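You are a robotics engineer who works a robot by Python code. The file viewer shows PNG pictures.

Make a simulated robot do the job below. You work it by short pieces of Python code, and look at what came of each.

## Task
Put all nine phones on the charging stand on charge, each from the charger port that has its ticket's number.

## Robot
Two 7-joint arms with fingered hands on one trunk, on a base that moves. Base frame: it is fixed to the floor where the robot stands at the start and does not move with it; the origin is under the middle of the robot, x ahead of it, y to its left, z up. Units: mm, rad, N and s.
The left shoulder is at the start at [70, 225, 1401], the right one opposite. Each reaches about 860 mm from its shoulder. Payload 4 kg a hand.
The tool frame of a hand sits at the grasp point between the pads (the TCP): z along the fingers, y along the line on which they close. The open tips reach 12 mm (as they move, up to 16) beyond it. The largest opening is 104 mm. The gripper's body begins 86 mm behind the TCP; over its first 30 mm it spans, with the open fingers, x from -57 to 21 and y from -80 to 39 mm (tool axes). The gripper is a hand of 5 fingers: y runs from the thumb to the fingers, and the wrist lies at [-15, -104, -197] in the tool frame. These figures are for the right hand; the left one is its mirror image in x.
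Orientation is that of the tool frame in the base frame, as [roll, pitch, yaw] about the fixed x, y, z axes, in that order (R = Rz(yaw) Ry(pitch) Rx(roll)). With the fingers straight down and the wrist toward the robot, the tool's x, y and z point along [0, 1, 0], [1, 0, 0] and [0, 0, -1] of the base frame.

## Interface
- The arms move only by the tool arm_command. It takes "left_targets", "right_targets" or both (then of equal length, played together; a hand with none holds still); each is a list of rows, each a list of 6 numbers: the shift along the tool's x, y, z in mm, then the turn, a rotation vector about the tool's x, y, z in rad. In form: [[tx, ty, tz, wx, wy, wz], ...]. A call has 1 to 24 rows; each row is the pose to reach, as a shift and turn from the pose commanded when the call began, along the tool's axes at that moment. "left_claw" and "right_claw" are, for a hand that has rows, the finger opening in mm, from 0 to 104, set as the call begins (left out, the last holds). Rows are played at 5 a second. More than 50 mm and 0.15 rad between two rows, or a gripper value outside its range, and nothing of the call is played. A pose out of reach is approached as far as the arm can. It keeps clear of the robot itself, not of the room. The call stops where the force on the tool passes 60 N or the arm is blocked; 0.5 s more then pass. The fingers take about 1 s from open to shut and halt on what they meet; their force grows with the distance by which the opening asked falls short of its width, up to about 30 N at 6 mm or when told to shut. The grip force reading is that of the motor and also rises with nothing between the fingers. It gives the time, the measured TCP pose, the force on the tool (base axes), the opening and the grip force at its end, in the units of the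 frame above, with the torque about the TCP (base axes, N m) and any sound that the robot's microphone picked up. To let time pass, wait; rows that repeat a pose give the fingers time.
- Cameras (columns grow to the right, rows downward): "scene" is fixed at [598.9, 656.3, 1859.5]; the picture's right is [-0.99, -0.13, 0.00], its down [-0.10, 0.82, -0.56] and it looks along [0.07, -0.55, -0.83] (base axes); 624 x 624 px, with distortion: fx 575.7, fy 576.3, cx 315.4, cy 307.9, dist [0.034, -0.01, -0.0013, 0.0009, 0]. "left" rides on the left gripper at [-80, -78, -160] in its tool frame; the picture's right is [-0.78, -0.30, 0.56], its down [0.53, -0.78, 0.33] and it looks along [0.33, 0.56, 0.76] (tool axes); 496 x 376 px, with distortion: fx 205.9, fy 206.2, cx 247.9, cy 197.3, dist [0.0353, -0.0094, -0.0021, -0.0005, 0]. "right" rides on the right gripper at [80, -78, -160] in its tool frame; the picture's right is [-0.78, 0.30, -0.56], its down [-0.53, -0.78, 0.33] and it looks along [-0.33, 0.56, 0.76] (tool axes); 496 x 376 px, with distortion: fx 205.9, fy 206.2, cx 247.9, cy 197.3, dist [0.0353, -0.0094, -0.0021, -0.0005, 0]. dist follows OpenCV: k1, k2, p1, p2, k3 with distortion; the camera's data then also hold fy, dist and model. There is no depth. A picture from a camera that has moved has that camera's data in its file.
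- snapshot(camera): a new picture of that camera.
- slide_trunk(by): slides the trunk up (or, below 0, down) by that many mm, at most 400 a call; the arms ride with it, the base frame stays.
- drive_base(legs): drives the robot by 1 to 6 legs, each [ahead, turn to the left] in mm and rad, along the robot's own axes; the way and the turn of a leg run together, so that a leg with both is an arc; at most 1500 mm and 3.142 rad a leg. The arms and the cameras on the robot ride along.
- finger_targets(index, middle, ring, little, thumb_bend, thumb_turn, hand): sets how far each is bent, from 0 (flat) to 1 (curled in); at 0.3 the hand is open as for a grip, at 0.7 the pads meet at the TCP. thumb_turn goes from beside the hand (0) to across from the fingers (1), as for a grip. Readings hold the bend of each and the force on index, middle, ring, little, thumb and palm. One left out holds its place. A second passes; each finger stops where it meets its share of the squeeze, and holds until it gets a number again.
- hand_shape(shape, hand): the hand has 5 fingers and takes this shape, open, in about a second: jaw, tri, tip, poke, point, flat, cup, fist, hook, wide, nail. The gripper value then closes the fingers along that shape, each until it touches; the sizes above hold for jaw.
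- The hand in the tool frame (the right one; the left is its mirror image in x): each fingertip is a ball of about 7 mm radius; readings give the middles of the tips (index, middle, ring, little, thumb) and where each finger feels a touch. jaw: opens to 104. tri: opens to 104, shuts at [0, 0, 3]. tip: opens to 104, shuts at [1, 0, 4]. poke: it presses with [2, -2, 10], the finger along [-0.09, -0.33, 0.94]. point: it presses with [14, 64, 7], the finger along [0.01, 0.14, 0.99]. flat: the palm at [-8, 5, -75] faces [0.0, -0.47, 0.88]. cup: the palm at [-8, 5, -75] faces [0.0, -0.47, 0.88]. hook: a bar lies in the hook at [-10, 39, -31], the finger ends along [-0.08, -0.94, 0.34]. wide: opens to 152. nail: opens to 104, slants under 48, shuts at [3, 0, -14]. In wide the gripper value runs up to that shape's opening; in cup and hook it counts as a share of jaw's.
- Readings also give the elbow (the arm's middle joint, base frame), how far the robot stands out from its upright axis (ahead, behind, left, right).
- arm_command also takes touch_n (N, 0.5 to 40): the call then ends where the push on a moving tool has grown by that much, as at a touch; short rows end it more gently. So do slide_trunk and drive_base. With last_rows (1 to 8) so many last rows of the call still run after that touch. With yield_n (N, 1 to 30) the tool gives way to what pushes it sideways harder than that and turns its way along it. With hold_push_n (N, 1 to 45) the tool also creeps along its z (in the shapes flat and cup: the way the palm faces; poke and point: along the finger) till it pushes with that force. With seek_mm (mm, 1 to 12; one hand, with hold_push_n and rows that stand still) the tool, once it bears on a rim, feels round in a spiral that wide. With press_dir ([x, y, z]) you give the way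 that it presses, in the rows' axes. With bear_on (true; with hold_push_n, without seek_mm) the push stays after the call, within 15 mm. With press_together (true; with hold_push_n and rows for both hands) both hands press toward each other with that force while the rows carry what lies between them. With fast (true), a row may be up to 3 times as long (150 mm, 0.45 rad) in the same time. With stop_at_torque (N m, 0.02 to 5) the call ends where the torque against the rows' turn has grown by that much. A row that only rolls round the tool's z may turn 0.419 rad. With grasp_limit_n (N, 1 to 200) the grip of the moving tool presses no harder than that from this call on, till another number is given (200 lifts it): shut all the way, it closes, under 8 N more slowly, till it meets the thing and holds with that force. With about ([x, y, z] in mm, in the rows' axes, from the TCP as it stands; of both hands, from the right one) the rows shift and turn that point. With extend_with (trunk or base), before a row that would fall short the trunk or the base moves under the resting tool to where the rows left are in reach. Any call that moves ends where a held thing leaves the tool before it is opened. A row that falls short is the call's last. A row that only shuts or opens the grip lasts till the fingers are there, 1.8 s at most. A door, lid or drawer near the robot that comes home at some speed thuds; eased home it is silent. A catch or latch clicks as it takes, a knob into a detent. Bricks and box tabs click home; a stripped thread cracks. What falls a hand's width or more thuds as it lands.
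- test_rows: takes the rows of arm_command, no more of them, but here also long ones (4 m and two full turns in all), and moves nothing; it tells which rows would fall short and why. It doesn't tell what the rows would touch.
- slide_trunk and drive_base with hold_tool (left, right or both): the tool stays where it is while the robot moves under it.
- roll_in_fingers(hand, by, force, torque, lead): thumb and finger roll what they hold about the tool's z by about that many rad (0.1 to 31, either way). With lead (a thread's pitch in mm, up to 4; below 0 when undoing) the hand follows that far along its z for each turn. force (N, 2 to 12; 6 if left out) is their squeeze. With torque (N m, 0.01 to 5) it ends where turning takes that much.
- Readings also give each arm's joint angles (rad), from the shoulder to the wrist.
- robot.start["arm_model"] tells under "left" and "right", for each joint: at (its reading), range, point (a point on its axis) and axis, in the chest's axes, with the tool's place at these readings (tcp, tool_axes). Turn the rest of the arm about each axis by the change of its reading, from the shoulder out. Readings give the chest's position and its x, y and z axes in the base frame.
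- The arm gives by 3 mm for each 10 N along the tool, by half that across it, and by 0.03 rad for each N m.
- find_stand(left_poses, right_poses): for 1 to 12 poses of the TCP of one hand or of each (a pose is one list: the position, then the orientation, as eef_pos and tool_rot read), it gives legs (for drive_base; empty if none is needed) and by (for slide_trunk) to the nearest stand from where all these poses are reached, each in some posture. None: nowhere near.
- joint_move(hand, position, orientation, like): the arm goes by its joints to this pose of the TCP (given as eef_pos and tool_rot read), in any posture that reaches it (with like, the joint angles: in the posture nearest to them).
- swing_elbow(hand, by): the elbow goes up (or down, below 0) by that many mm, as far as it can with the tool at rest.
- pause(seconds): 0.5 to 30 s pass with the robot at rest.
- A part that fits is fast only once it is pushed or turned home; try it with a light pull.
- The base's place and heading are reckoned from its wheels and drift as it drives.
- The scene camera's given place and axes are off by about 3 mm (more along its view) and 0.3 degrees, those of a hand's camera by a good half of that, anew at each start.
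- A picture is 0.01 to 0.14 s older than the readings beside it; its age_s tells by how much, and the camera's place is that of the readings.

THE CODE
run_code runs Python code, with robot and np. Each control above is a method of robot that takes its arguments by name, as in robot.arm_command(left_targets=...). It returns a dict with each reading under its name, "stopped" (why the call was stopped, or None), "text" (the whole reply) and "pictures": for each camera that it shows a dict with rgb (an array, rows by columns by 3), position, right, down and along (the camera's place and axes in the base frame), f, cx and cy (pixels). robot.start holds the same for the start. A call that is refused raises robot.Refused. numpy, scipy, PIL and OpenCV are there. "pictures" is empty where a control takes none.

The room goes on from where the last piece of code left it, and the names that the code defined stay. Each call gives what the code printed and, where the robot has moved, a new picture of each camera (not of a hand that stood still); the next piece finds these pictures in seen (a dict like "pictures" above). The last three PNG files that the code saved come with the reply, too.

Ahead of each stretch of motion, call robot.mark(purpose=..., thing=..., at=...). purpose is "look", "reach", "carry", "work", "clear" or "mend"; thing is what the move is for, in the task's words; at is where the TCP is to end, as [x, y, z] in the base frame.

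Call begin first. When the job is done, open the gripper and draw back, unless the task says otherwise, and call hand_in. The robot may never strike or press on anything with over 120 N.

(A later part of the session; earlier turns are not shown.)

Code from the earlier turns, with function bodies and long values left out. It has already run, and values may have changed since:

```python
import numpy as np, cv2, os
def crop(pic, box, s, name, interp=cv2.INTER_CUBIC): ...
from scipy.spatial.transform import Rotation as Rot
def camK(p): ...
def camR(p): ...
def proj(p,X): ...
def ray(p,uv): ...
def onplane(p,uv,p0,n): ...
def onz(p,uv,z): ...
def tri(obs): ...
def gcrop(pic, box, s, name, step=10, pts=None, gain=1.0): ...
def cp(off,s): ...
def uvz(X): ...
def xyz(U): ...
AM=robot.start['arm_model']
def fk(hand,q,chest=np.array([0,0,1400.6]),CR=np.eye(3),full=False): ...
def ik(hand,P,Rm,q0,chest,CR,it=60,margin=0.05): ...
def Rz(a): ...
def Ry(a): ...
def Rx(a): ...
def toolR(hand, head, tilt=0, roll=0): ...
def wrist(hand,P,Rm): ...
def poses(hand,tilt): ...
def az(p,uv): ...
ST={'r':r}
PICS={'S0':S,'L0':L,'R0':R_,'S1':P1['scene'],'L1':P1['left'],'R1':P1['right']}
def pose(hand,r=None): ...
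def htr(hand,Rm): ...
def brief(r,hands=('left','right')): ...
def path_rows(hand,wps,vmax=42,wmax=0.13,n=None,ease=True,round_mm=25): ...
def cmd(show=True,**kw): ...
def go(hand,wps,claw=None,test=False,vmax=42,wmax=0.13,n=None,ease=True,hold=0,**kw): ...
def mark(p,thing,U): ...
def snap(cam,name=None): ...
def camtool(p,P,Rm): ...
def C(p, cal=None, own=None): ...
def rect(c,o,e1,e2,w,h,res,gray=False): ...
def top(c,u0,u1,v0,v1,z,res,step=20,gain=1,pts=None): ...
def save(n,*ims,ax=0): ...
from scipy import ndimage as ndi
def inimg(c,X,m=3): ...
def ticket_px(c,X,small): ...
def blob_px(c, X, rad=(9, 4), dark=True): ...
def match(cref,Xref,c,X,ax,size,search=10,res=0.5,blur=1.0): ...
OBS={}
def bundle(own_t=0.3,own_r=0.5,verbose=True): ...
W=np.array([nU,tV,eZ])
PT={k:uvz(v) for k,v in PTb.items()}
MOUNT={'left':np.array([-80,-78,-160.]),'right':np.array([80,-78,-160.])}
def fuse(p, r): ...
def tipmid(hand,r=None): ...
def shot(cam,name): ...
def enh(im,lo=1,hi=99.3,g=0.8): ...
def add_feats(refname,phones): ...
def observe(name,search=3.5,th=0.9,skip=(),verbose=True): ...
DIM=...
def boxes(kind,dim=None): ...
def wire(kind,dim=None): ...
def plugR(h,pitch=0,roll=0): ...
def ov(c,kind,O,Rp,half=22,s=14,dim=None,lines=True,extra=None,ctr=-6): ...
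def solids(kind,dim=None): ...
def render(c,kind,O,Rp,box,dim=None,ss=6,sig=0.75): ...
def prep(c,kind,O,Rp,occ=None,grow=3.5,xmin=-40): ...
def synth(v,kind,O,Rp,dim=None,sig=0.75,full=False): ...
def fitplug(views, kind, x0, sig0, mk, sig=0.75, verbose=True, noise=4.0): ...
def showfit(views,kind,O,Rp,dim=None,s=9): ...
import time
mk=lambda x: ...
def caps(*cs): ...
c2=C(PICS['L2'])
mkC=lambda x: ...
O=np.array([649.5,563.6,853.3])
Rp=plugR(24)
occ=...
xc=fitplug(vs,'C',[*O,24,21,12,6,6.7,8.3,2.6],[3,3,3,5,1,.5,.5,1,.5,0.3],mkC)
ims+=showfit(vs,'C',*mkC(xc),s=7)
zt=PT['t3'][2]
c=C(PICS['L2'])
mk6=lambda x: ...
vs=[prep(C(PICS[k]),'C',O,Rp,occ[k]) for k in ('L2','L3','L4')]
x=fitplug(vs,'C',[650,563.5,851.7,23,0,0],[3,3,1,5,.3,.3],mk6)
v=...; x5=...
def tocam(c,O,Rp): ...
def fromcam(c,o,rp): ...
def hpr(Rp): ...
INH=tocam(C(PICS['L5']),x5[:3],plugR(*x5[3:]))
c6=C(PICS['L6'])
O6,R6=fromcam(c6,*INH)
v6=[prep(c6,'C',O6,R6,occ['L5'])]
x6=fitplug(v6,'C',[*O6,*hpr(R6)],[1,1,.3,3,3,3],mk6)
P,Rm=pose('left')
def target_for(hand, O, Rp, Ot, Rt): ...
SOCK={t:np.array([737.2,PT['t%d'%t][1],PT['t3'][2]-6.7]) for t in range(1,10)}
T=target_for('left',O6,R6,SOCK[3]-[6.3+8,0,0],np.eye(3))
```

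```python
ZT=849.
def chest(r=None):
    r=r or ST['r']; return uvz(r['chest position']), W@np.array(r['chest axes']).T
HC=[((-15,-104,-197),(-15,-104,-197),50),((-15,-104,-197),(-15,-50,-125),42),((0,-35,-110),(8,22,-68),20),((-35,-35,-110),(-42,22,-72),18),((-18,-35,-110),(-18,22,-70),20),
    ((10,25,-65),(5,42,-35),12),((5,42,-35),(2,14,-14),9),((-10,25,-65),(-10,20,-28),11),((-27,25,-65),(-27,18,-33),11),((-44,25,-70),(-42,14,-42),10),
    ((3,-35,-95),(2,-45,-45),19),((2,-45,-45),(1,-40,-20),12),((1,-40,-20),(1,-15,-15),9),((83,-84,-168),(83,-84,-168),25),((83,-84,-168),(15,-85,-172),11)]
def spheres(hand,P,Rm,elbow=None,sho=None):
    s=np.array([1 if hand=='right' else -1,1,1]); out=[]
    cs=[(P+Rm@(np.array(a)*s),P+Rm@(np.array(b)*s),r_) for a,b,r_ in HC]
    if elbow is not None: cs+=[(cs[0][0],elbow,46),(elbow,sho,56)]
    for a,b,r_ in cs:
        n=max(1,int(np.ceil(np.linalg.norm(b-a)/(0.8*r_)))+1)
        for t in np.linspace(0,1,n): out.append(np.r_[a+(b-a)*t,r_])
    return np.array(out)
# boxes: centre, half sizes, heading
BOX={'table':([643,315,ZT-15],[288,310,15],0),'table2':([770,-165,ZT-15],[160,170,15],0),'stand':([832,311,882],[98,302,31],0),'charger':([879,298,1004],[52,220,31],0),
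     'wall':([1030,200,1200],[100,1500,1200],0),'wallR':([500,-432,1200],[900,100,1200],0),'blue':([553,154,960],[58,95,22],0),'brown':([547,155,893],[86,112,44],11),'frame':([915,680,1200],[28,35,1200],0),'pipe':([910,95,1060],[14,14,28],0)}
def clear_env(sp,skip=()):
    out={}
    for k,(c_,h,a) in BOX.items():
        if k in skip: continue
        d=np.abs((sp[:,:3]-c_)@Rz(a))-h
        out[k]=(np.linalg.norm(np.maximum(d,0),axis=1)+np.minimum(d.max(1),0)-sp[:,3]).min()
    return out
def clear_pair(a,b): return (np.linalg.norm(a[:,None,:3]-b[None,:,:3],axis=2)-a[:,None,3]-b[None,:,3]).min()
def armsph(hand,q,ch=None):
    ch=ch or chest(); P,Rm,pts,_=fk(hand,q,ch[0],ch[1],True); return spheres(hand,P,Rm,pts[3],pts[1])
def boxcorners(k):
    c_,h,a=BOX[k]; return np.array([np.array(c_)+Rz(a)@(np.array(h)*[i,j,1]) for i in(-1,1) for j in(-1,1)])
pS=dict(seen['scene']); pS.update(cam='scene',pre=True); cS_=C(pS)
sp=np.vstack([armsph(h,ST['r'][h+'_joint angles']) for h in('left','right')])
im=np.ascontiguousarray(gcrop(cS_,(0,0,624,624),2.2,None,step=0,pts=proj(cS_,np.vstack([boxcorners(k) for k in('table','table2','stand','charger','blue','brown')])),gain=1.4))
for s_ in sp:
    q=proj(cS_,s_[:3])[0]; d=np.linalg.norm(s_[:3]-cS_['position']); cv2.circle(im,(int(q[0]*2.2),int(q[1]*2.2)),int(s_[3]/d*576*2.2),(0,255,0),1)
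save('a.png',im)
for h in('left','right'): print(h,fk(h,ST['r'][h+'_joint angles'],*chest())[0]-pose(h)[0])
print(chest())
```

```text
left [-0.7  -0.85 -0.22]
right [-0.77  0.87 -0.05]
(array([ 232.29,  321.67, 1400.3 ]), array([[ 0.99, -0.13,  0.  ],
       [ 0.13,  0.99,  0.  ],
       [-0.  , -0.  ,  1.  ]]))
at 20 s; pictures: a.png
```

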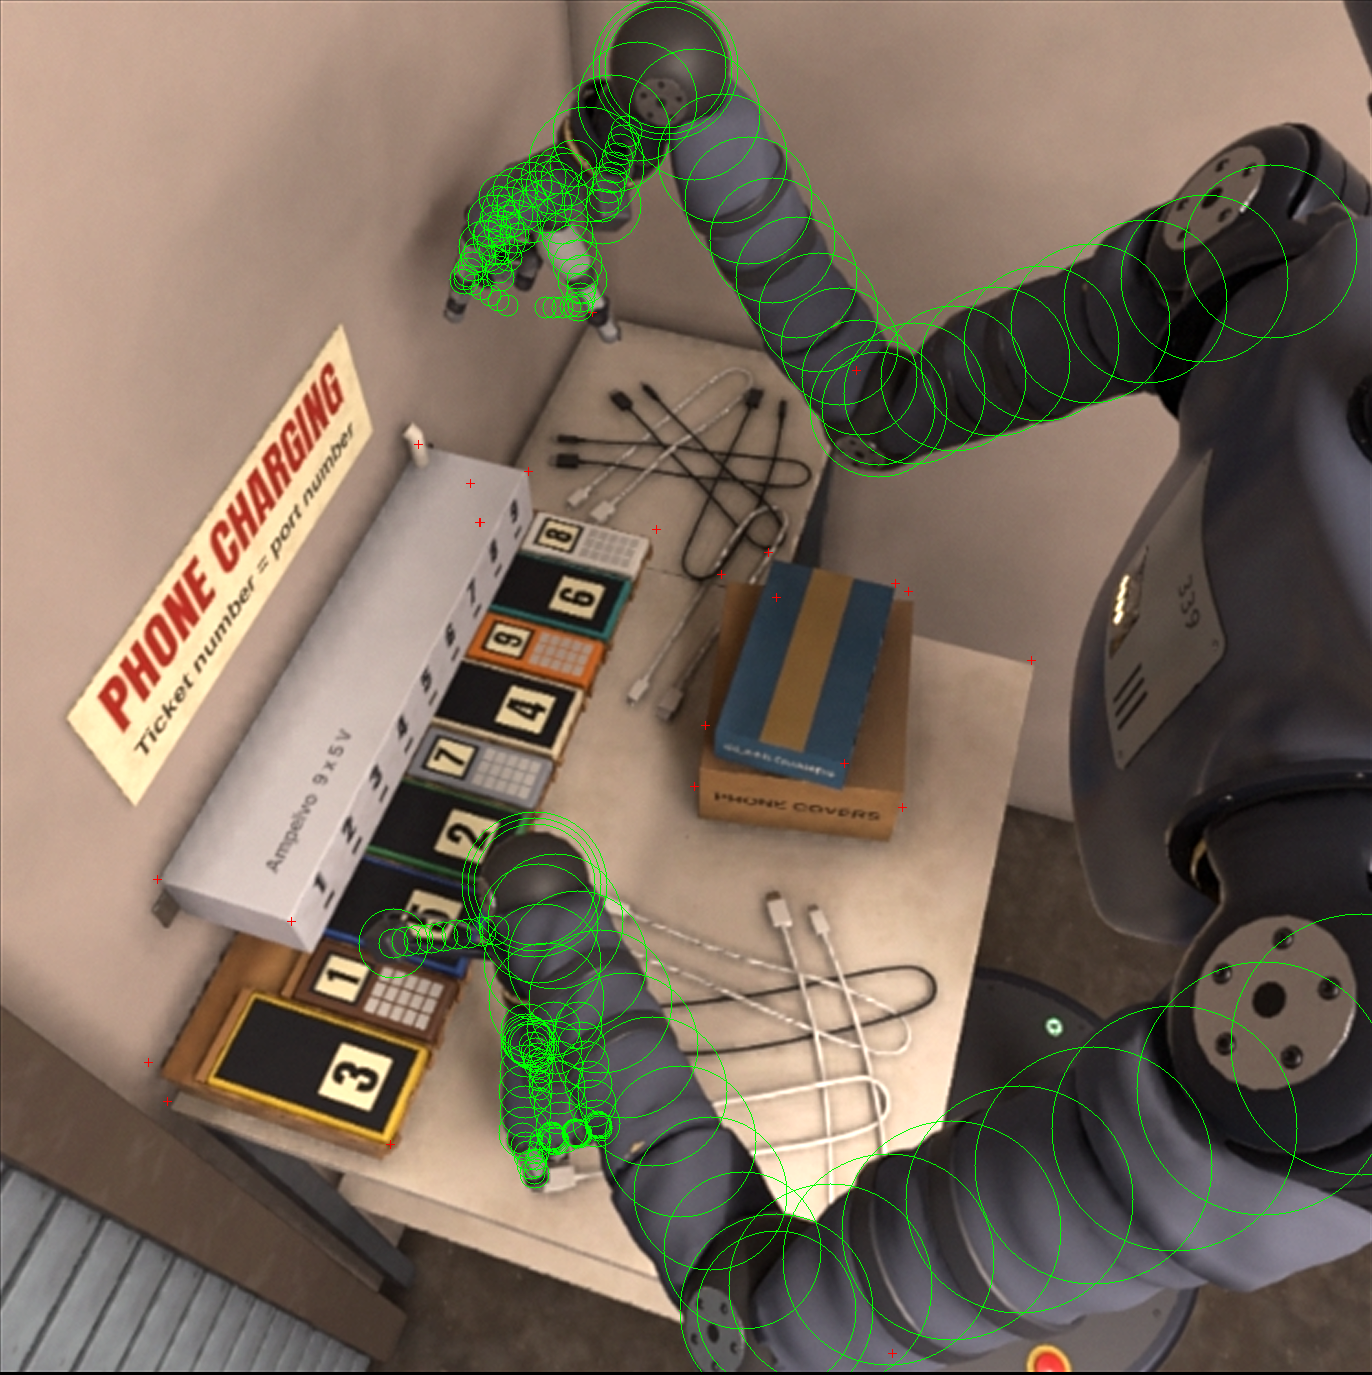

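```python
CAMAX={'right':np.array([[-0.7773,0.2971,-0.5546],[-0.5342,-0.7773,0.3324],[-0.3323,0.5546,0.7629]]),'left':np.array([[-0.7773,-0.2971,0.5546],[0.5342,-0.7773,0.3324],[0.3323,0.5546,0.7629]])}
def vcam(hand,P,Rm):
    Rc=CAMAX[hand]@Rm.T
    return dict(position=P+Rm@MOUNT[hand],right=Rc[0],down=Rc[1],along=Rc[2],f=205.9,fy=206.2,cx=247.9,cy=197.3,dist=np.array([0.0353,-0.0094,-0.0021,-0.0005,0]))
HP=np.array([(240,170),(310,155),(420,230),(520,245),(520,400),(215,400),(215,200)],np.float32)
def segclear(a,b,sp):
    d=b-a; t=np.clip((sp[:,:3]-a)@d/(d@d),0,1); return (np.linalg.norm(a+t[:,None]*d-sp[:,:3],axis=1)-sp[:,3]).min()
def view_cost(hand,q,ch,targets,others,q0,det=False,want=None,gap=40):
    P,Rm,pts,_=fk(hand,q,ch[0],ch[1],True); sp=spheres(hand,P,Rm,pts[3],pts[1]); c=vcam(hand,P,Rm); cost=0; info={}
    env=clear_env(sp); info['env']=min(env.items(),key=lambda kv:kv[1]); cost+=sum(max(0,30-v)**2 for v in env.values())*0.02
    # trunk
    dtr=np.abs((sp[:-6,:3]-ch[0]-[0,0,-200])@ch[1])-[125,135,300]; tr=(np.linalg.norm(np.maximum(dtr,0),axis=1)-sp[:-6,3]).min(); cost+=max(0,25-tr)**2*0.02
    for X,o in zip(targets,others):
        cl=clear_pair(sp,o); cost+=max(0,gap-cl)**2*0.02
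        d=X-c['position']; z=d@c['along']; dist=np.linalg.norm(d)
        if z<0.3*dist: cost+=100+100*(0.3-z/dist); uv=np.array([0,0])
        else:
            cc=np.array([d@c['right'],d@c['down']])/z; uv=np.array([247.9,197.3])+206*cc; u2=uv if hand=='right' else np.array([496-uv[0],uv[1]])
            cost+=(max(0,40-uv[0])**2+max(0,uv[0]-456)**2+max(0,40-uv[1])**2+max(0,uv[1]-336)**2)*0.005
            cost+=max(0,cv2.pointPolygonTest(HP,(float(u2[0]),float(u2[1])),True)+35)**2*0.005
        oc=segclear(c['position'],X-d/dist*4,o); cost+=max(0,3-oc)**2*0.1
        line=np.c_[c['position']+np.linspace(0,0.85,12)[:,None]*d,np.zeros(12)]; le=min(clear_env(line).values()); cost+=max(0,4-le)**2*0.1
        n=d/dist; el=np.degrees(np.arcsin(-n[2])); azm=np.degrees(np.arctan2(n[1],n[0]))
        cost+=(dist/25+max(0,el-12)/4+max(0,abs(abs(azm)-72)-10)/5)/len(targets)
        info.setdefault('v',[]).append((int(dist),int(el),int(azm),uv.round().tolist(),int(cl),int(oc)))
    rg=np.array(AM[hand]['range']); cost+=(np.maximum(0,0.2-np.minimum(q-rg[:,0],rg[:,1]-q))**2).sum()*200+0.25*((q-q0)**2).sum()+max(0,0.6-q[3])**2*30
    if det: return cost,info,P,Rm,pts[3]
    return cost
from scipy.optimize import minimize
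def find_view(hand,targets,others,ch=None,tries=6,seed=0,gap=40):
    ch=ch or chest(); q0=np.array(ST['r'][hand+'_joint angles']); rng=np.random.default_rng(seed); rg=np.array(AM[hand]['range'])
    f=lambda q:view_cost(hand,q,ch,targets,others,q0,gap=gap)
    Q=[q0]+[rng.uniform(rg[:,0],rg[:,1]) for _ in range(1500)]; cs=np.array([f(q) for q in Q]); out=[]
    for i in np.argsort(cs)[:tries]:
        s=minimize(f,Q[i],method='SLSQP',bounds=rg,options=dict(maxiter=60,eps=2e-3)); out.append((s.fun,s.x))
    out.sort(key=lambda t:t[0])
    for c_,q in out:
        _,info,P,Rm,el=view_cost(hand,q,ch,targets,others,q0,True,gap=gap); print('%.1f'%c_,q.round(2),'P',P.round(0),'cam',vcam(hand,P,Rm)['position'].round(0),'elb',el.round(0),info)
    return out
def arm_at(hand,P,Rm,ch=None):
    ch=ch or chest(); q,e=ik(hand,P,Rm,ST['r'][hand+'_joint angles'],ch[0],ch[1],margin=0.0); return q,e,armsph(hand,q,ch)
INH=tocam(C(PICS['L4']),np.array([649.7,563.5,851.2]),plugR(23))
O6,R6=fromcam(c6,*INH); T=target_for('left',O6,R6,SOCK[3]-[6.3+8,0,0],np.eye(3)); print(T[0],htr('left',T[1]))
q,e,spL=arm_at('left',*T); print(q,e,clear_env(spL))
t0=time.time(); VW=find_view('right',[SOCK[3]-[9,0,0]],[spL]); print(time.time()-t0)
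```

```text
[712.86 577.75 902.95] [0.27 0.17 0.21]
[ 0.76  0.36 -1.28  1.33  0.4  -1.84  2.37] 0.003500138711385165 {'table': np.float64(59.01148051986661), 'table2': np.float64(480.7942423517394), 'stand': np.float64(10.29071973597824), 'charger': np.float64(22.583642574463184), 'wall': np.float64(109.24634993167786), 'wallR': np.float64(754.953542361125), 'blue': np.float64(217.3847050890825), 'brown': np.float64(216.11762836548564), 'frame': np.float64(151.84121336663497), 'pipe': np.float64(364.60019417428856)}
14.4 [ 0.44  0.34 -1.01  1.37  2.04 -1.09  2.67] P [ 599.  481. 1000.] cam [682. 314. 944.] elb [ 486.   33. 1118.] {'env': ('blue', np.float64(29.524354737918742)), 'v': [(269, 8, 80, [38.0, 258.0], 37, 0)]}
17.0 [ 0.41  0.58 -0.98  1.45 -0.02  0.7  -0.79] P [ 775.  366. 1077.] cam [694. 233. 960.] elb [ 475.  -42. 1144.] {'env': ('stand', np.float64(33.98934419279329)), 'v': [(349, 8, 84, [115.0, 48.0], 38, 2)]}
23.7 [-0.46  0.35 -0.48  2.01 -0.14  0.28 -0.58] P [ 627.  330. 1050.] cam [450. 271. 992.] elb [ 224.  -12. 1111.] {'env': ('brown', np.float64(28.90890565946939)), 'v': [(421, 11, 47, [95.0, 150.0], 97, -1)]}
24.7 [-0.1   0.84 -0.95  2.03  0.22  0.61 -0.84] P [ 562.  340. 1094.] cam [446. 218. 995.] elb [ 350. -126. 1167.] {'env': ('brown', np.float64(27.77006910031433)), 'v': [(465, 10, 51, [53.0, 244.0], 144, 0)]}
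24.9 [ 0.1   1.04 -1.18  2.21 -1.06 -0.58  0.54] P [ 638.  234. 1018.] cam [ 459.  159. 1010.] elb [ 392. -161. 1218.] {'env': ('blue', np.float64(27.838092134111555)), 'v': [(508, 11, 57, [217.0, 96.0], 166, -1)]}
30.7 [-0.1   0.84 -1.31  1.81  0.78  1.29  2.24] P [ 508.  230. 1112.] cam [ 453.   66. 1021.] elb [ 344. -126. 1167.] {'env': ('blue', np.float64(29.40864128729598)), 'v': [(590, 11, 61, [364.0, 129.0], 231, -1)]}
32.99373173713684
at 20 s; pictures: none, as the robot has not moved
```

```python
def sim(hand,rows,ch=None,other=None,verbose=True,skip=()):
    ch=ch or chest(); P0_,R0_=pose(hand); q=np.array(ST['r'][hand+'_joint angles']); worst={}; 
    for i,rw in enumerate(rows):
        P=P0_+R0_@np.array(rw[:3]); Rm=R0_@Rot.from_rotvec(rw[3:]).as_matrix()
        q,e=ik(hand,P,Rm,q,ch[0],ch[1],margin=0.0); sp=armsph(hand,q,ch); d=clear_env(sp,skip)
        if other is not None: d['other']=clear_pair(sp,other)
        d['ikerr']=-e
        for k,v in d.items():
            if k not in worst or v<worst[k][0]: worst[k]=(round(float(v),1),i)
    if verbose: print(hand,len(rows),'rows; q',q.round(2),{k:v for k,v in worst.items() if v[0]<45})
    return q,worst
def jpath(hand,q1,k=6,ch=None):
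    ch=ch or chest(); q0=np.array(ST['r'][hand+'_joint angles']); return [fk(hand,q0+(q1-q0)*t,ch[0],ch[1]) for t in np.linspace(0,1,k+1)[1:]]
qv=VW[1][1]; Pv,Rv=fk('right',qv,*chest()); print(Pv,Rv,wrist('right',Pv,Rv))
wp=jpath('right',qv); print([w[0].round(0).tolist() for w in wp])
rows=path_rows('right',wp); sim('right',rows,other=spL)
rows2=path_rows('right',[(Pv,Rv)]); sim('right',rows2,other=spL)
print(robot.test_rows(right_targets=rows2)['text'])
```

```text
[ 775.03  365.73 1077.27] [[-0.01 -0.61  0.8 ]
 [ 0.26  0.77  0.59]
 [-0.97  0.21  0.15]] [ 681.33  166.47 1040.29]
[[875.0, 123.0, 1213.0], [928.0, 166.0, 1204.0], [950.0, 223.0, 1188.0], [932.0, 285.0, 1161.0], [872.0, 339.0, 1122.0], [775.0, 366.0, 1077.0]]
right 20 rows; q [ 0.43  0.59 -1.01  1.45  0.03  0.7  -0.82] {'stand': (34.0, 19), 'charger': (34.1, 17), 'wall': (-21.5, 9), 'blue': (39.1, 19), 'other': (38.0, 19), 'ikerr': (-0.0, 19)}
right 20 rows; q [ 0.42  0.59 -1.    1.45  0.01  0.7  -0.81] {'stand': (34.0, 19), 'charger': (41.0, 19), 'blue': (5.0, 15), 'brown': (29.7, 16), 'other': (38.0, 19), 'ikerr': (-0.1, 9)}
every row is in reach
right fingertips at the last pose, as now bent (base frame): [[804.0, 266.0, 1090.0], [788.0, 189.0, 1079.0], [781.0, 178.0, 1092.0], [776.0, 172.0, 1102.0], [857.0, 163.0, 1066.0]]
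at 20 s; pictures: scene
```

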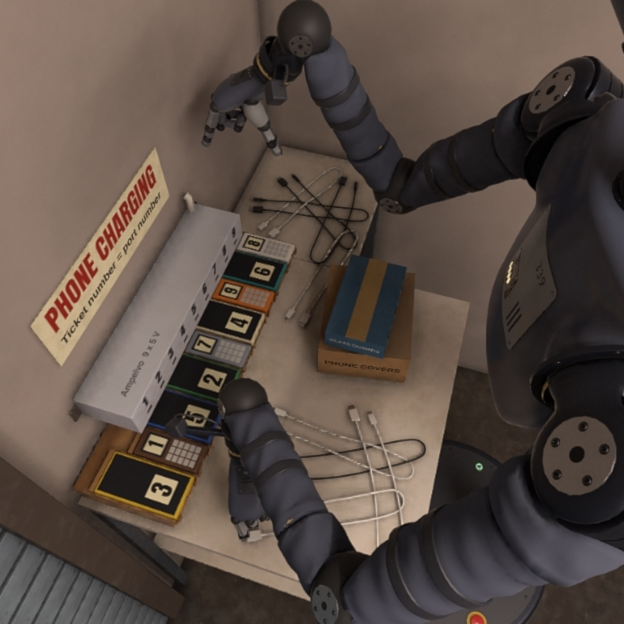

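```python
def go2(wl,wr,cl=None,cr=None,**kw):
    n=max(len(path_rows('left',wl)),len(path_rows('right',wr)))
    kw['left_targets']=path_rows('left',wl,n=n); kw['right_targets']=path_rows('right',wr,n=n)
    if cl is not None: kw['left_claw']=float(cl)
    if cr is not None: kw['right_claw']=float(cr)
    return cmd(**kw)
wr=[(Pv+[0,-15,55],Rv)]
sim('right',path_rows('right',wr),other=spL)
mark('carry','phone plug of the left white cable to phone 3',T[0])
r=go2([T],wr,cr=20,grasp_limit_n=12)
print(r['left_touch'])
pl_=shot('left','L7'); pr_=shot('right','R7')
cl_,cr_=C(pl_),C(pr_); O7,R7=fromcam(cl_,*INH)
save('a.png',ov(cl_,'C',O7,R7,25,12),ov(cr_,'C',O7,R7,25,12),ax=1)
gcrop(pr_,(0,0,496,376),2.8,'b.png',step=20)
```

```text
right 20 rows; q [ 0.5   0.72 -1.05  1.64  0.14  0.6  -0.82] {'blue': (39.4, 16), 'ikerr': (-0.1, 9)}
t 25.0 stopped None
  left P [711.7 576.3 903.3] h/t/r [ 0.4 -0.2  0.1] F [-0.2 -0.  -0.2] w 4.0 g 12.0 tips [-4.1, 8.7, -13.0] [-2.9, -13.3, -14.2] ff [11.4, 0.1, 0.0, 0.1, 11.3, 0.0] elb [ 478.  677. 1179.] q [ 0.76  0.36 -1.28  1.33  0.4  -1.84  2.37]
  right P [ 773.6  351.1 1133.6] h/t/r [-141.7  -98.6  -11.9] F [-1.2 -0.3  0.7] w 19.8 g 0.1 tips [2.9, 16.8, -14.7] [1.9, -17.6, -14.3] ff [0.0, 0.1, 0.1, 0.0, 0.0, 0.0] elb [ 488.  -78. 1179.] q [ 0.49  0.72 -1.04  1.64  0.12  0.59 -0.8 ]
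  >> left joints allow a turn about the tool's z of: [2.443, -1.047] | right joints allow a turn about the tool's z of: [4.014, -4.014]
[[0.8, 3.3, -7.3], None, None, None, [1.8, -8.8, -7.1]]
at 25 s; pictures: scene, right, left, a.png, b.png
```

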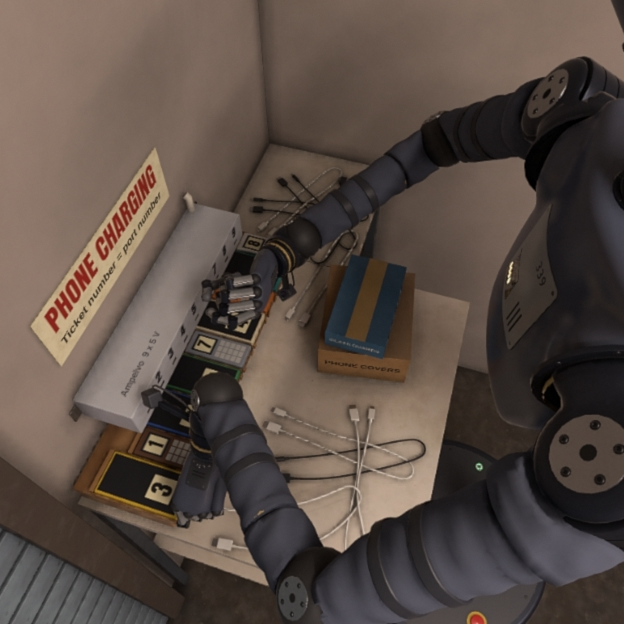

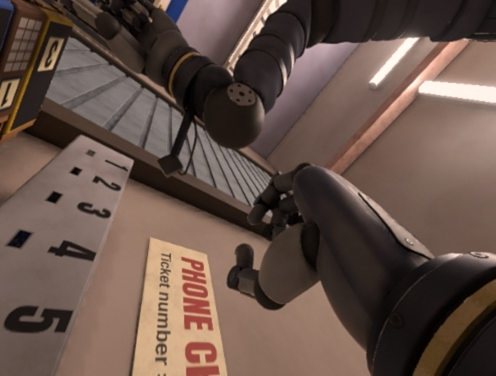

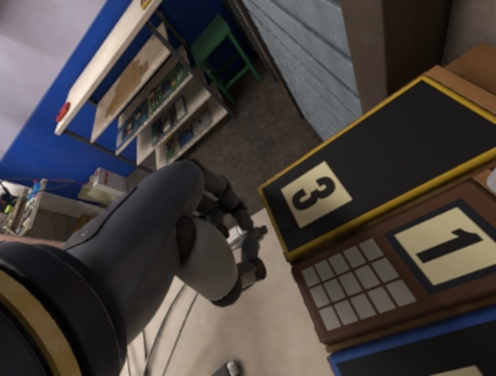

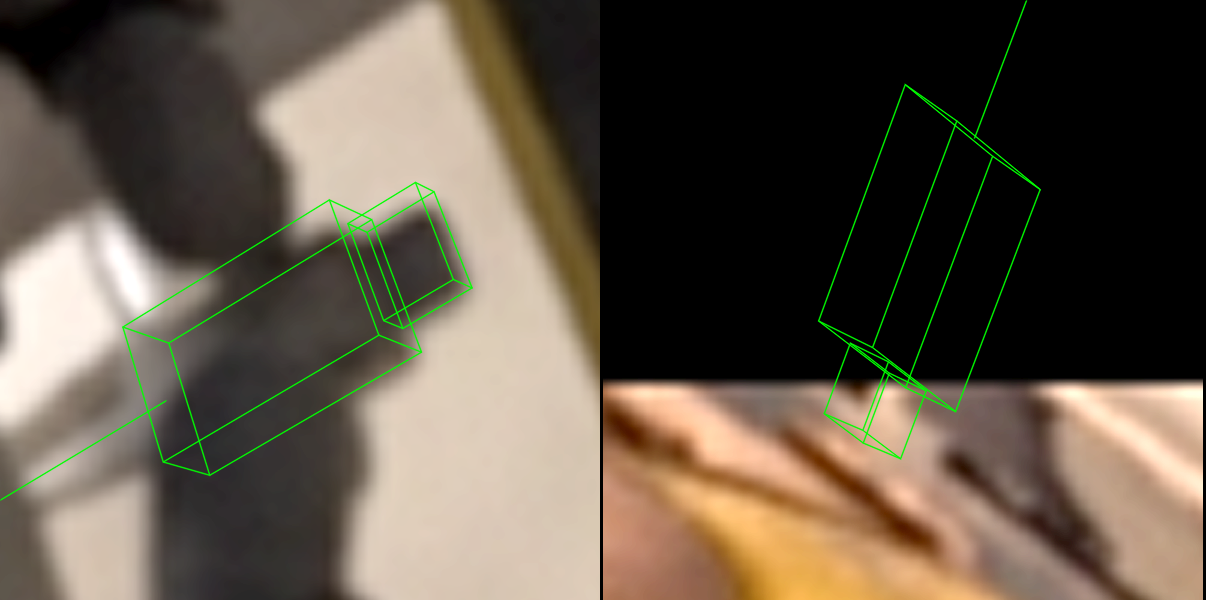

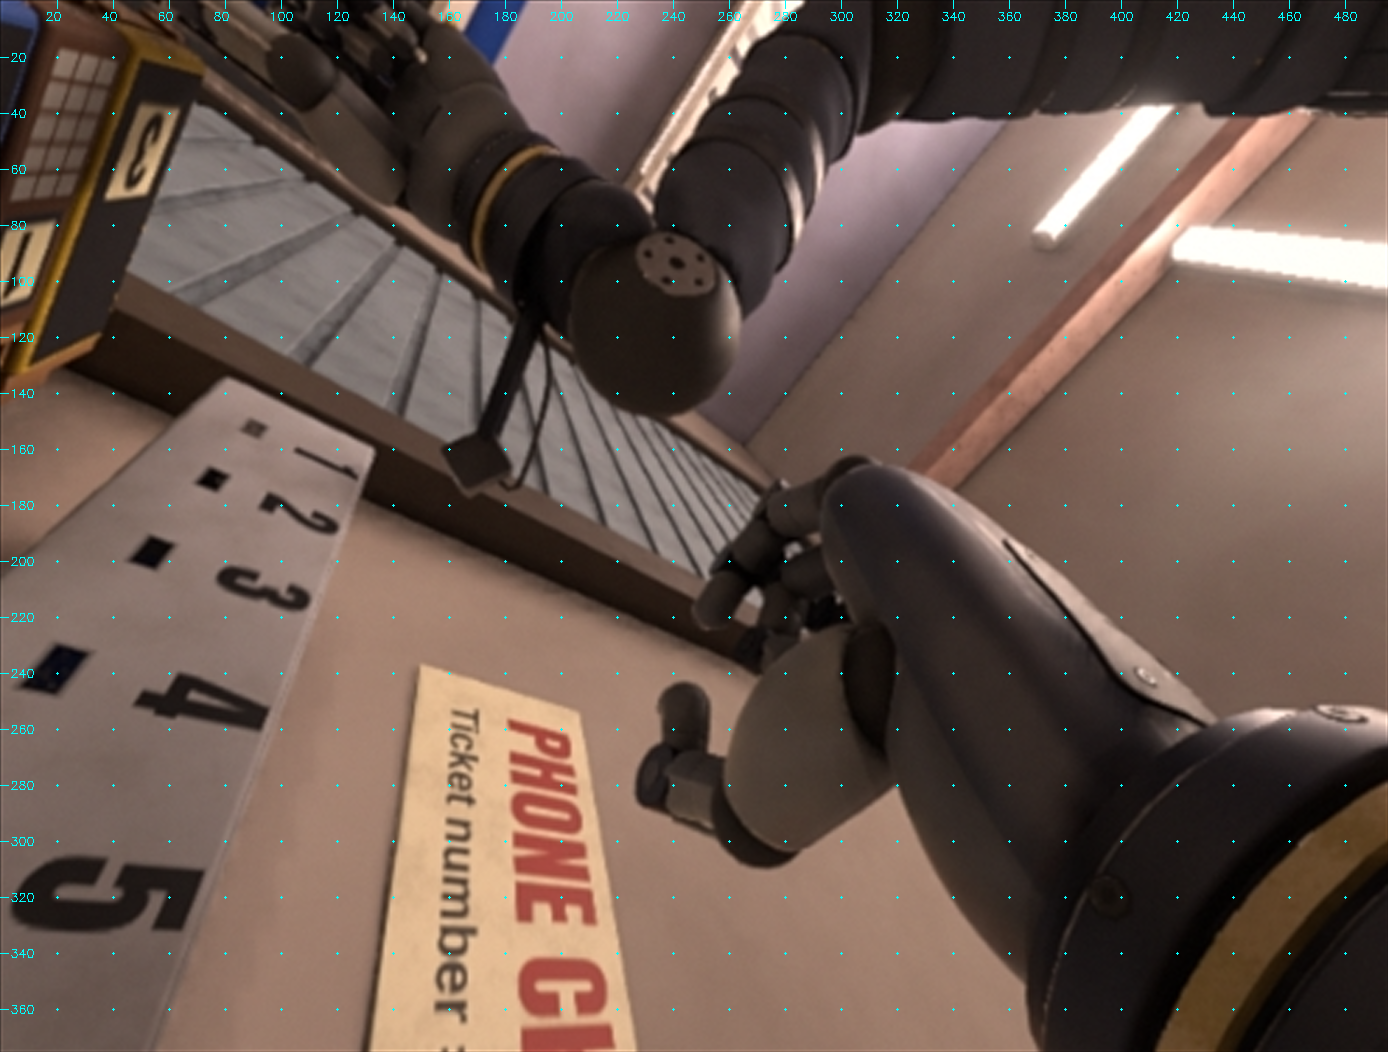

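```python
spL=armsph('left',ST['r']['left_joint angles'])
wr=[(Pv+[0,0,0],Rv)]
sim('right',path_rows('right',wr),other=spL)
mark('look','phone plug of the left white cable',Pv)
r=go('right',wr)
pr_=shot('right','R8'); cr_=C(pr_)
observe('L7'); observe('R8')
save('a.png',ov(cr_,'C',O7,R7,40,8),ov(cr_,'C',O7,R7,40,8,lines=False),ax=1)
```

```text
right 3 rows; q [ 0.46  0.61 -1.06  1.45  0.09  0.7  -0.86] {'stand': (34.0, 2), 'charger': (41.0, 2), 'blue': (39.9, 2), 'other': (37.4, 2), 'ikerr': (-0.0, 2)}
t 26.1 stopped None
  right P [ 775.7  366.2 1075.5] h/t/r [-141.7  -99.3  -11.9] F [ 0.6  0.2 -0.1] w 19.8 g 0.1 tips [2.9, 16.8, -14.7] [1.9, -17.6, -14.3] ff [0.0, 0.1, 0.1, 0.0, 0.0, 0.0] elb [ 485.  -47. 1151.] q [ 0.45  0.6  -1.05  1.44  0.08  0.71 -0.86]
  >> right joints allow a turn about the tool's z of: [4.189, -4.189]
L7 10 feats; shift [-0.06 -0.14] [0.84 0.4 ]
R8 1 feats; shift [ 0.14 -1.61] [0. 0.]
at 26 s; pictures: scene, right, a.png
```

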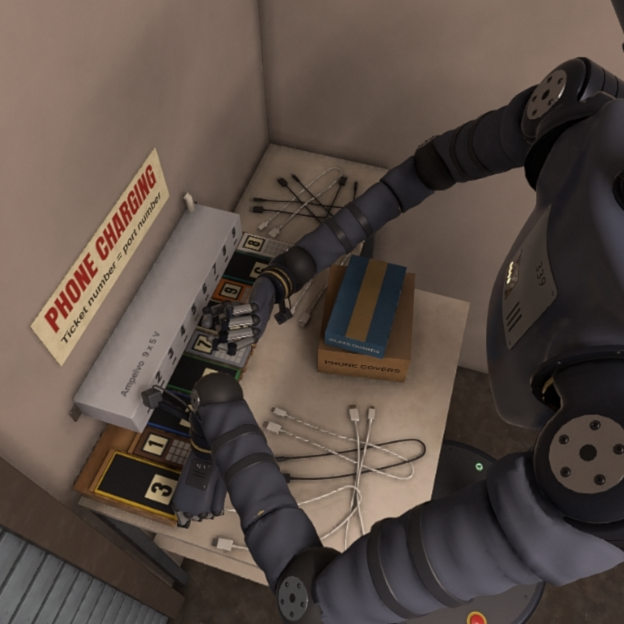

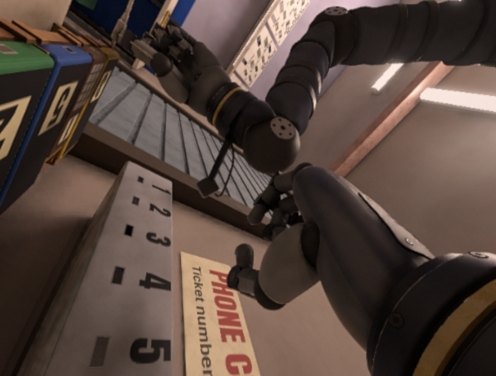

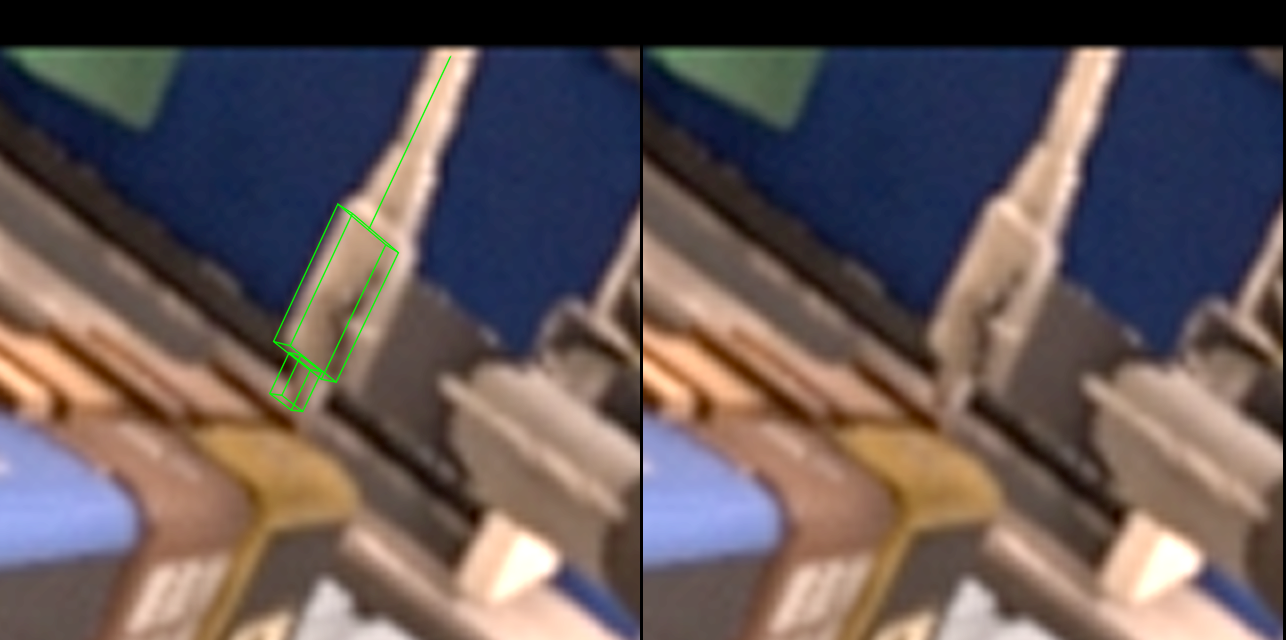

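```python
def virt(c,X,half=(30,20),res=0.07,up=(0,0,1)):
    X=np.array(X,float); d=X-c['position']; D=np.linalg.norm(d); d/=D
    rt=np.cross(d,up); rt/=np.linalg.norm(rt); dn=np.cross(d,rt)
    im=rect(c,X,rt,dn,2*half[0],2*half[1],res)
    vc=dict(position=c['position'],right=rt,down=dn,along=d,f=D/res,fy=D/res,cx=half[0]/res,cy=half[1]/res,dist=np.zeros(5),rgb=im)
    return vc
def draw(vc,segs,col=(0,255,0),im=None,g=0.8):
    if im is None: im=np.ascontiguousarray(enh(vc['rgb'],g=g))
    for a,b in segs:
        q=np.round(proj(vc,np.array([a,b]))*16).astype(int); cv2.line(im,tuple(q[0].tolist()),tuple(q[1].tolist()),col,1,cv2.LINE_AA,4)
    return im
def pw(kind,O,Rp): return [(Rp@a+O,Rp@b+O) for a,b in wire(kind)]
def rectseg(X,w,h):
    cs=[X+np.array([0,a*w/2,b*h/2]) for a,b in((1,1),(1,-1),(-1,-1),(-1,1))]; return [(cs[i],cs[(i+1)%4]) for i in range(4)]
def obs_ports(name,ports):
    c=C(PICS[name])
    for i in ports:
        o=blob_px(c,PT['port%d'%i],(8,3.5))
        if o is not None: OBS[(name,'port%d'%i)]=o[0]; print(name,i,(o[1]-PT['port%d'%i]).round(2),int(o[2]))
obs_ports('R7',(1,2,3,4)); obs_ports('R8',(1,2,3,4,5))
save('b.png',*[enh(rect(C(PICS[k]),[PT['port3'][0],390,1003],[0,-1,0],[0,0,-1],240,60,0.2)) for k in('R7','R8')])
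OBS={k:v for k,v in OBS.items() if not(k[0]=='R8' and k[1][0] in 'gt')}
sd=bundle(0.45,0.8)
print({f:PT[f].round(1) for f in ('t3','t1','t5','port3')})
cl_,cr_=C(pl_),C(pr_)
INH=tocam(C(PICS['L4']),np.array([649.7,563.5,851.2]),plugR(23)); O7,R7=fromcam(cl_,*INH); print(O7,hpr(R7))
vr=virt(cr_,O7-[5,0,-5],(45,25),0.07); save('a.png',draw(vr,[]),draw(vr,pw('C',O7,R7)+rectseg(SOCK[3],9,3)))
```

```text
R7 1 [ 0.   -1.36  2.01] 86
R7 2 [ 0.   -1.78  1.92] 130
R7 3 [ 0.   -1.64  1.93] 113
R8 1 [0.   1.99 1.13] 104
R8 2 [0.   1.1  0.94] 92
R8 3 [0.   0.47 0.82] 116
R8 4 [ 0.   -0.12  0.63] 91
R8 5 [ 0.   -0.28  0.38] 29
cost 100.74818735783538 n 241
{'scene': array([-0.47,  3.65, -1.25, -1.28,  4.28, -2.74]), 'left': array([-0.36,  0.38,  1.68,  3.3 ,  2.01, -4.78]), 'right': array([ 0.2 , -2.28, -0.32,  0.37, -0.97, -4.73]), 'drift': array([-7.54,  3.54, -7.35])}
sd [1.85 1.44 1.2  1.24 1.71 1.65 0.48 0.51 0.55 1.41 1.1  1.41 0.69 0.6  0.53 1.5  1.34 1.16 0.8  0.73 1.17]
L0 rms 0.08 max pK2A 0.29 [ 0.12  0.45  0.08 -1.15  0.34  0.17]
L1 rms 0.09 max port3 0.27 [ 0.56 -0.54  0.21  1.    0.29 -0.84]
L2 rms 0.12 max g1_7 0.53 [-0.86  0.08 -0.5   0.4  -0.36  0.46]
L3 rms 0.07 max g1_5 0.12 [ 0.25 -0.32  0.41  0.28  0.05  0.11]
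L4 rms 0.05 max g1_5 0.09 [ 0.63 -0.04 -0.03 -0.2  -0.02 -0.38]
L5 rms 0.03 max g3_1 0.06 [-0.61  0.34  0.06 -0.17 -0.22 -0.13]
L6 rms 0.06 max g3_0 0.12 [-0.2   0.39 -0.08 -0.07 -0.07  0.06]
L7 rms 0.23 max g1_5 0.77 [-0.06 -0.35 -0.12  0.06  0.13  0.18]
R0 rms 0.09 max pK2A 0.37 [ 0.21 -0.09  0.32 -0.23  0.83  0.28]
R1 rms 0.05 max port9 0.22 [ 0.21  0.08 -0.5   0.4  -0.37 -0.48]
R7 rms 0.04 max port2 0.07 [-0.23 -0.95 -0.28  0.35 -0.21  0.34]
R8 rms 0.05 max port4 0.1 [-0.17  0.6   0.44 -0.5  -0.24 -0.43]
S0 rms 0.10 max pK1A 0.57 None
{'t3': array([778.1, 577. , 913.3]), 't1': array([821.7, 512.1, 913.2]), 't5': array([778.5, 446.8, 913.2]), 'port3': array([826.9, 390.7, 994.3])}
[722.96 576.01 905.9 ] [ 0.16 -0.15 -0.14]
at 26 s; pictures: b.png, a.png
```

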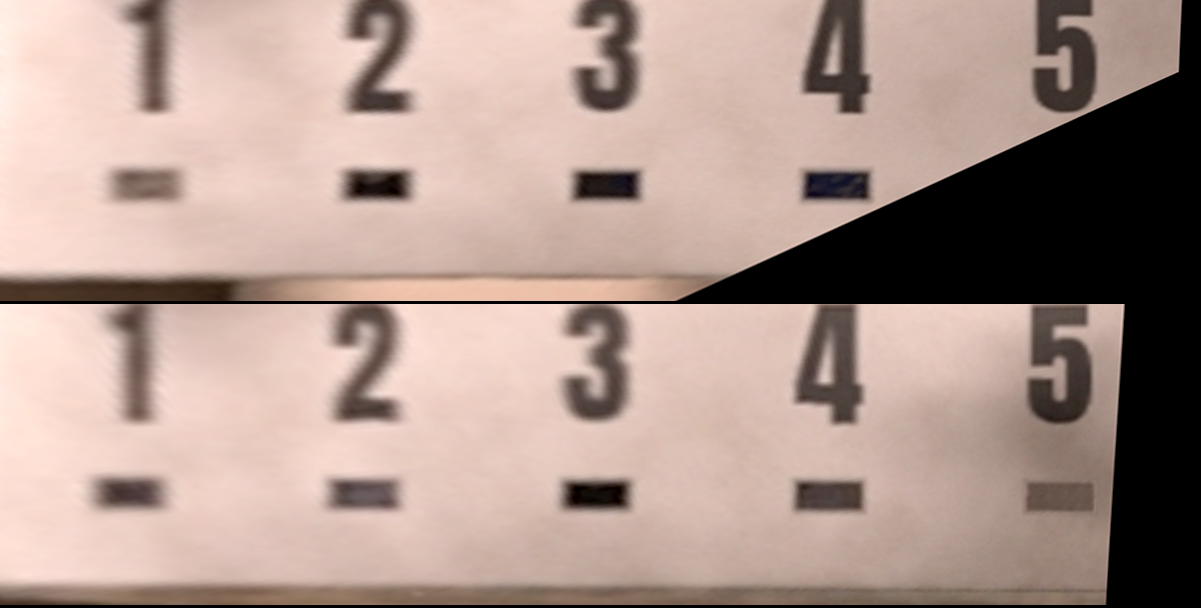

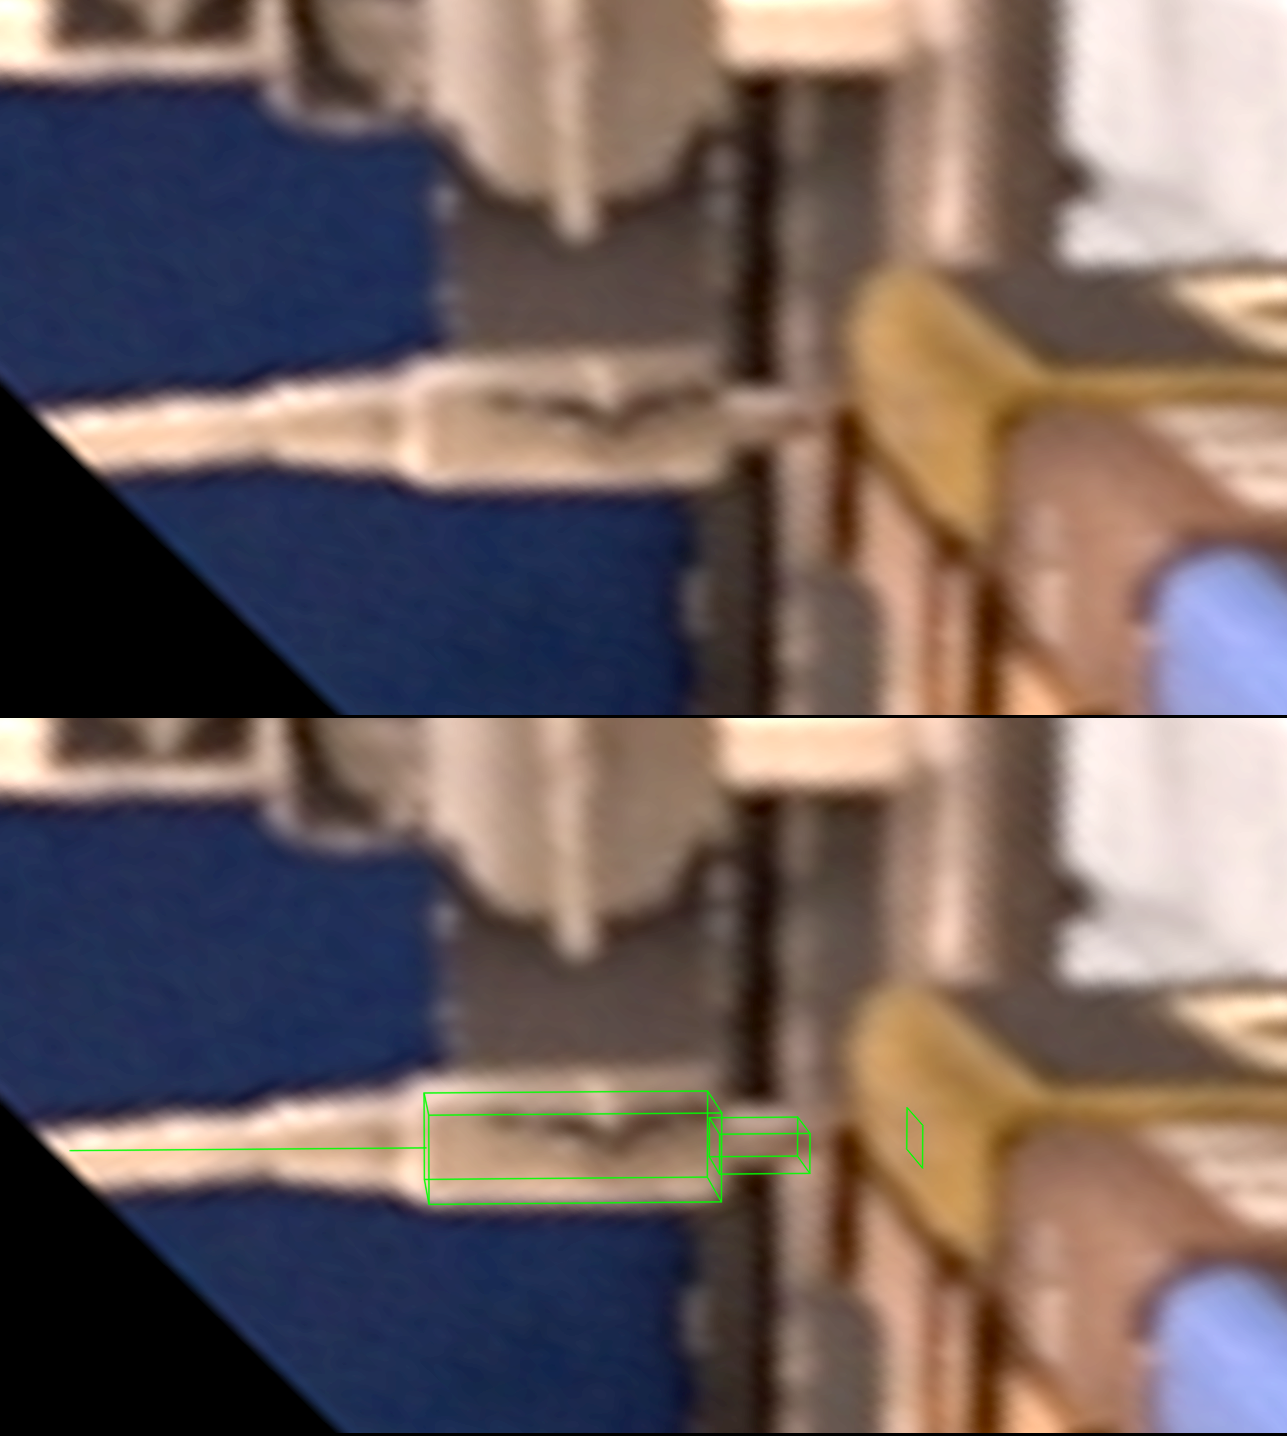

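```python
SOCK={t:np.array([PT['g3_0'][0]-21.1,PT['t%d'%t][1],PT['t3'][2]-6.7]) for t in range(1,10)}; print(SOCK[3])
occ7=caps(((250,244),(250,270),10),((245,221),(238,212),9.5),((236,228),(228,238),5))
x0=[*(O7+[0,-1,0.7]),0,1,0]
vs=[prep(cl_,'C',np.array(x0[:3]),np.eye(3),occ7,grow=3),prep(cr_,'C',np.array(x0[:3]),np.eye(3),None,grow=2)]
vs[1]['w']=2
x=fitplug(vs,'C',x0,[1.5,1.5,1.5,3,3,4],mk6); O7f,R7f=x[:3],plugR(*x[3:])
vl=virt(cl_,O7-[5,0,0],(30,22),0.09,up=(0,1,0)); vr=virt(cr_,O7-[5,0,0],(30,22),0.09)
sg=pw('C',O7f,R7f)+rectseg(SOCK[3],9,3)
save('a.png',np.concatenate([draw(vl,[]),draw(vr,[])],1),np.concatenate([draw(vl,sg),draw(vr,sg)],1))
save('b.png',*showfit(vs,'C',O7f,R7f),ax=1)
```

```text
[736.75 576.97 906.56]
 fit [722.56 574.34 906.61  -0.46   1.1   -2.65] sd [0.06 0.07 0.1  0.22 0.3  0.73] rms 7.6
at 26 s; pictures: a.png, b.png
```

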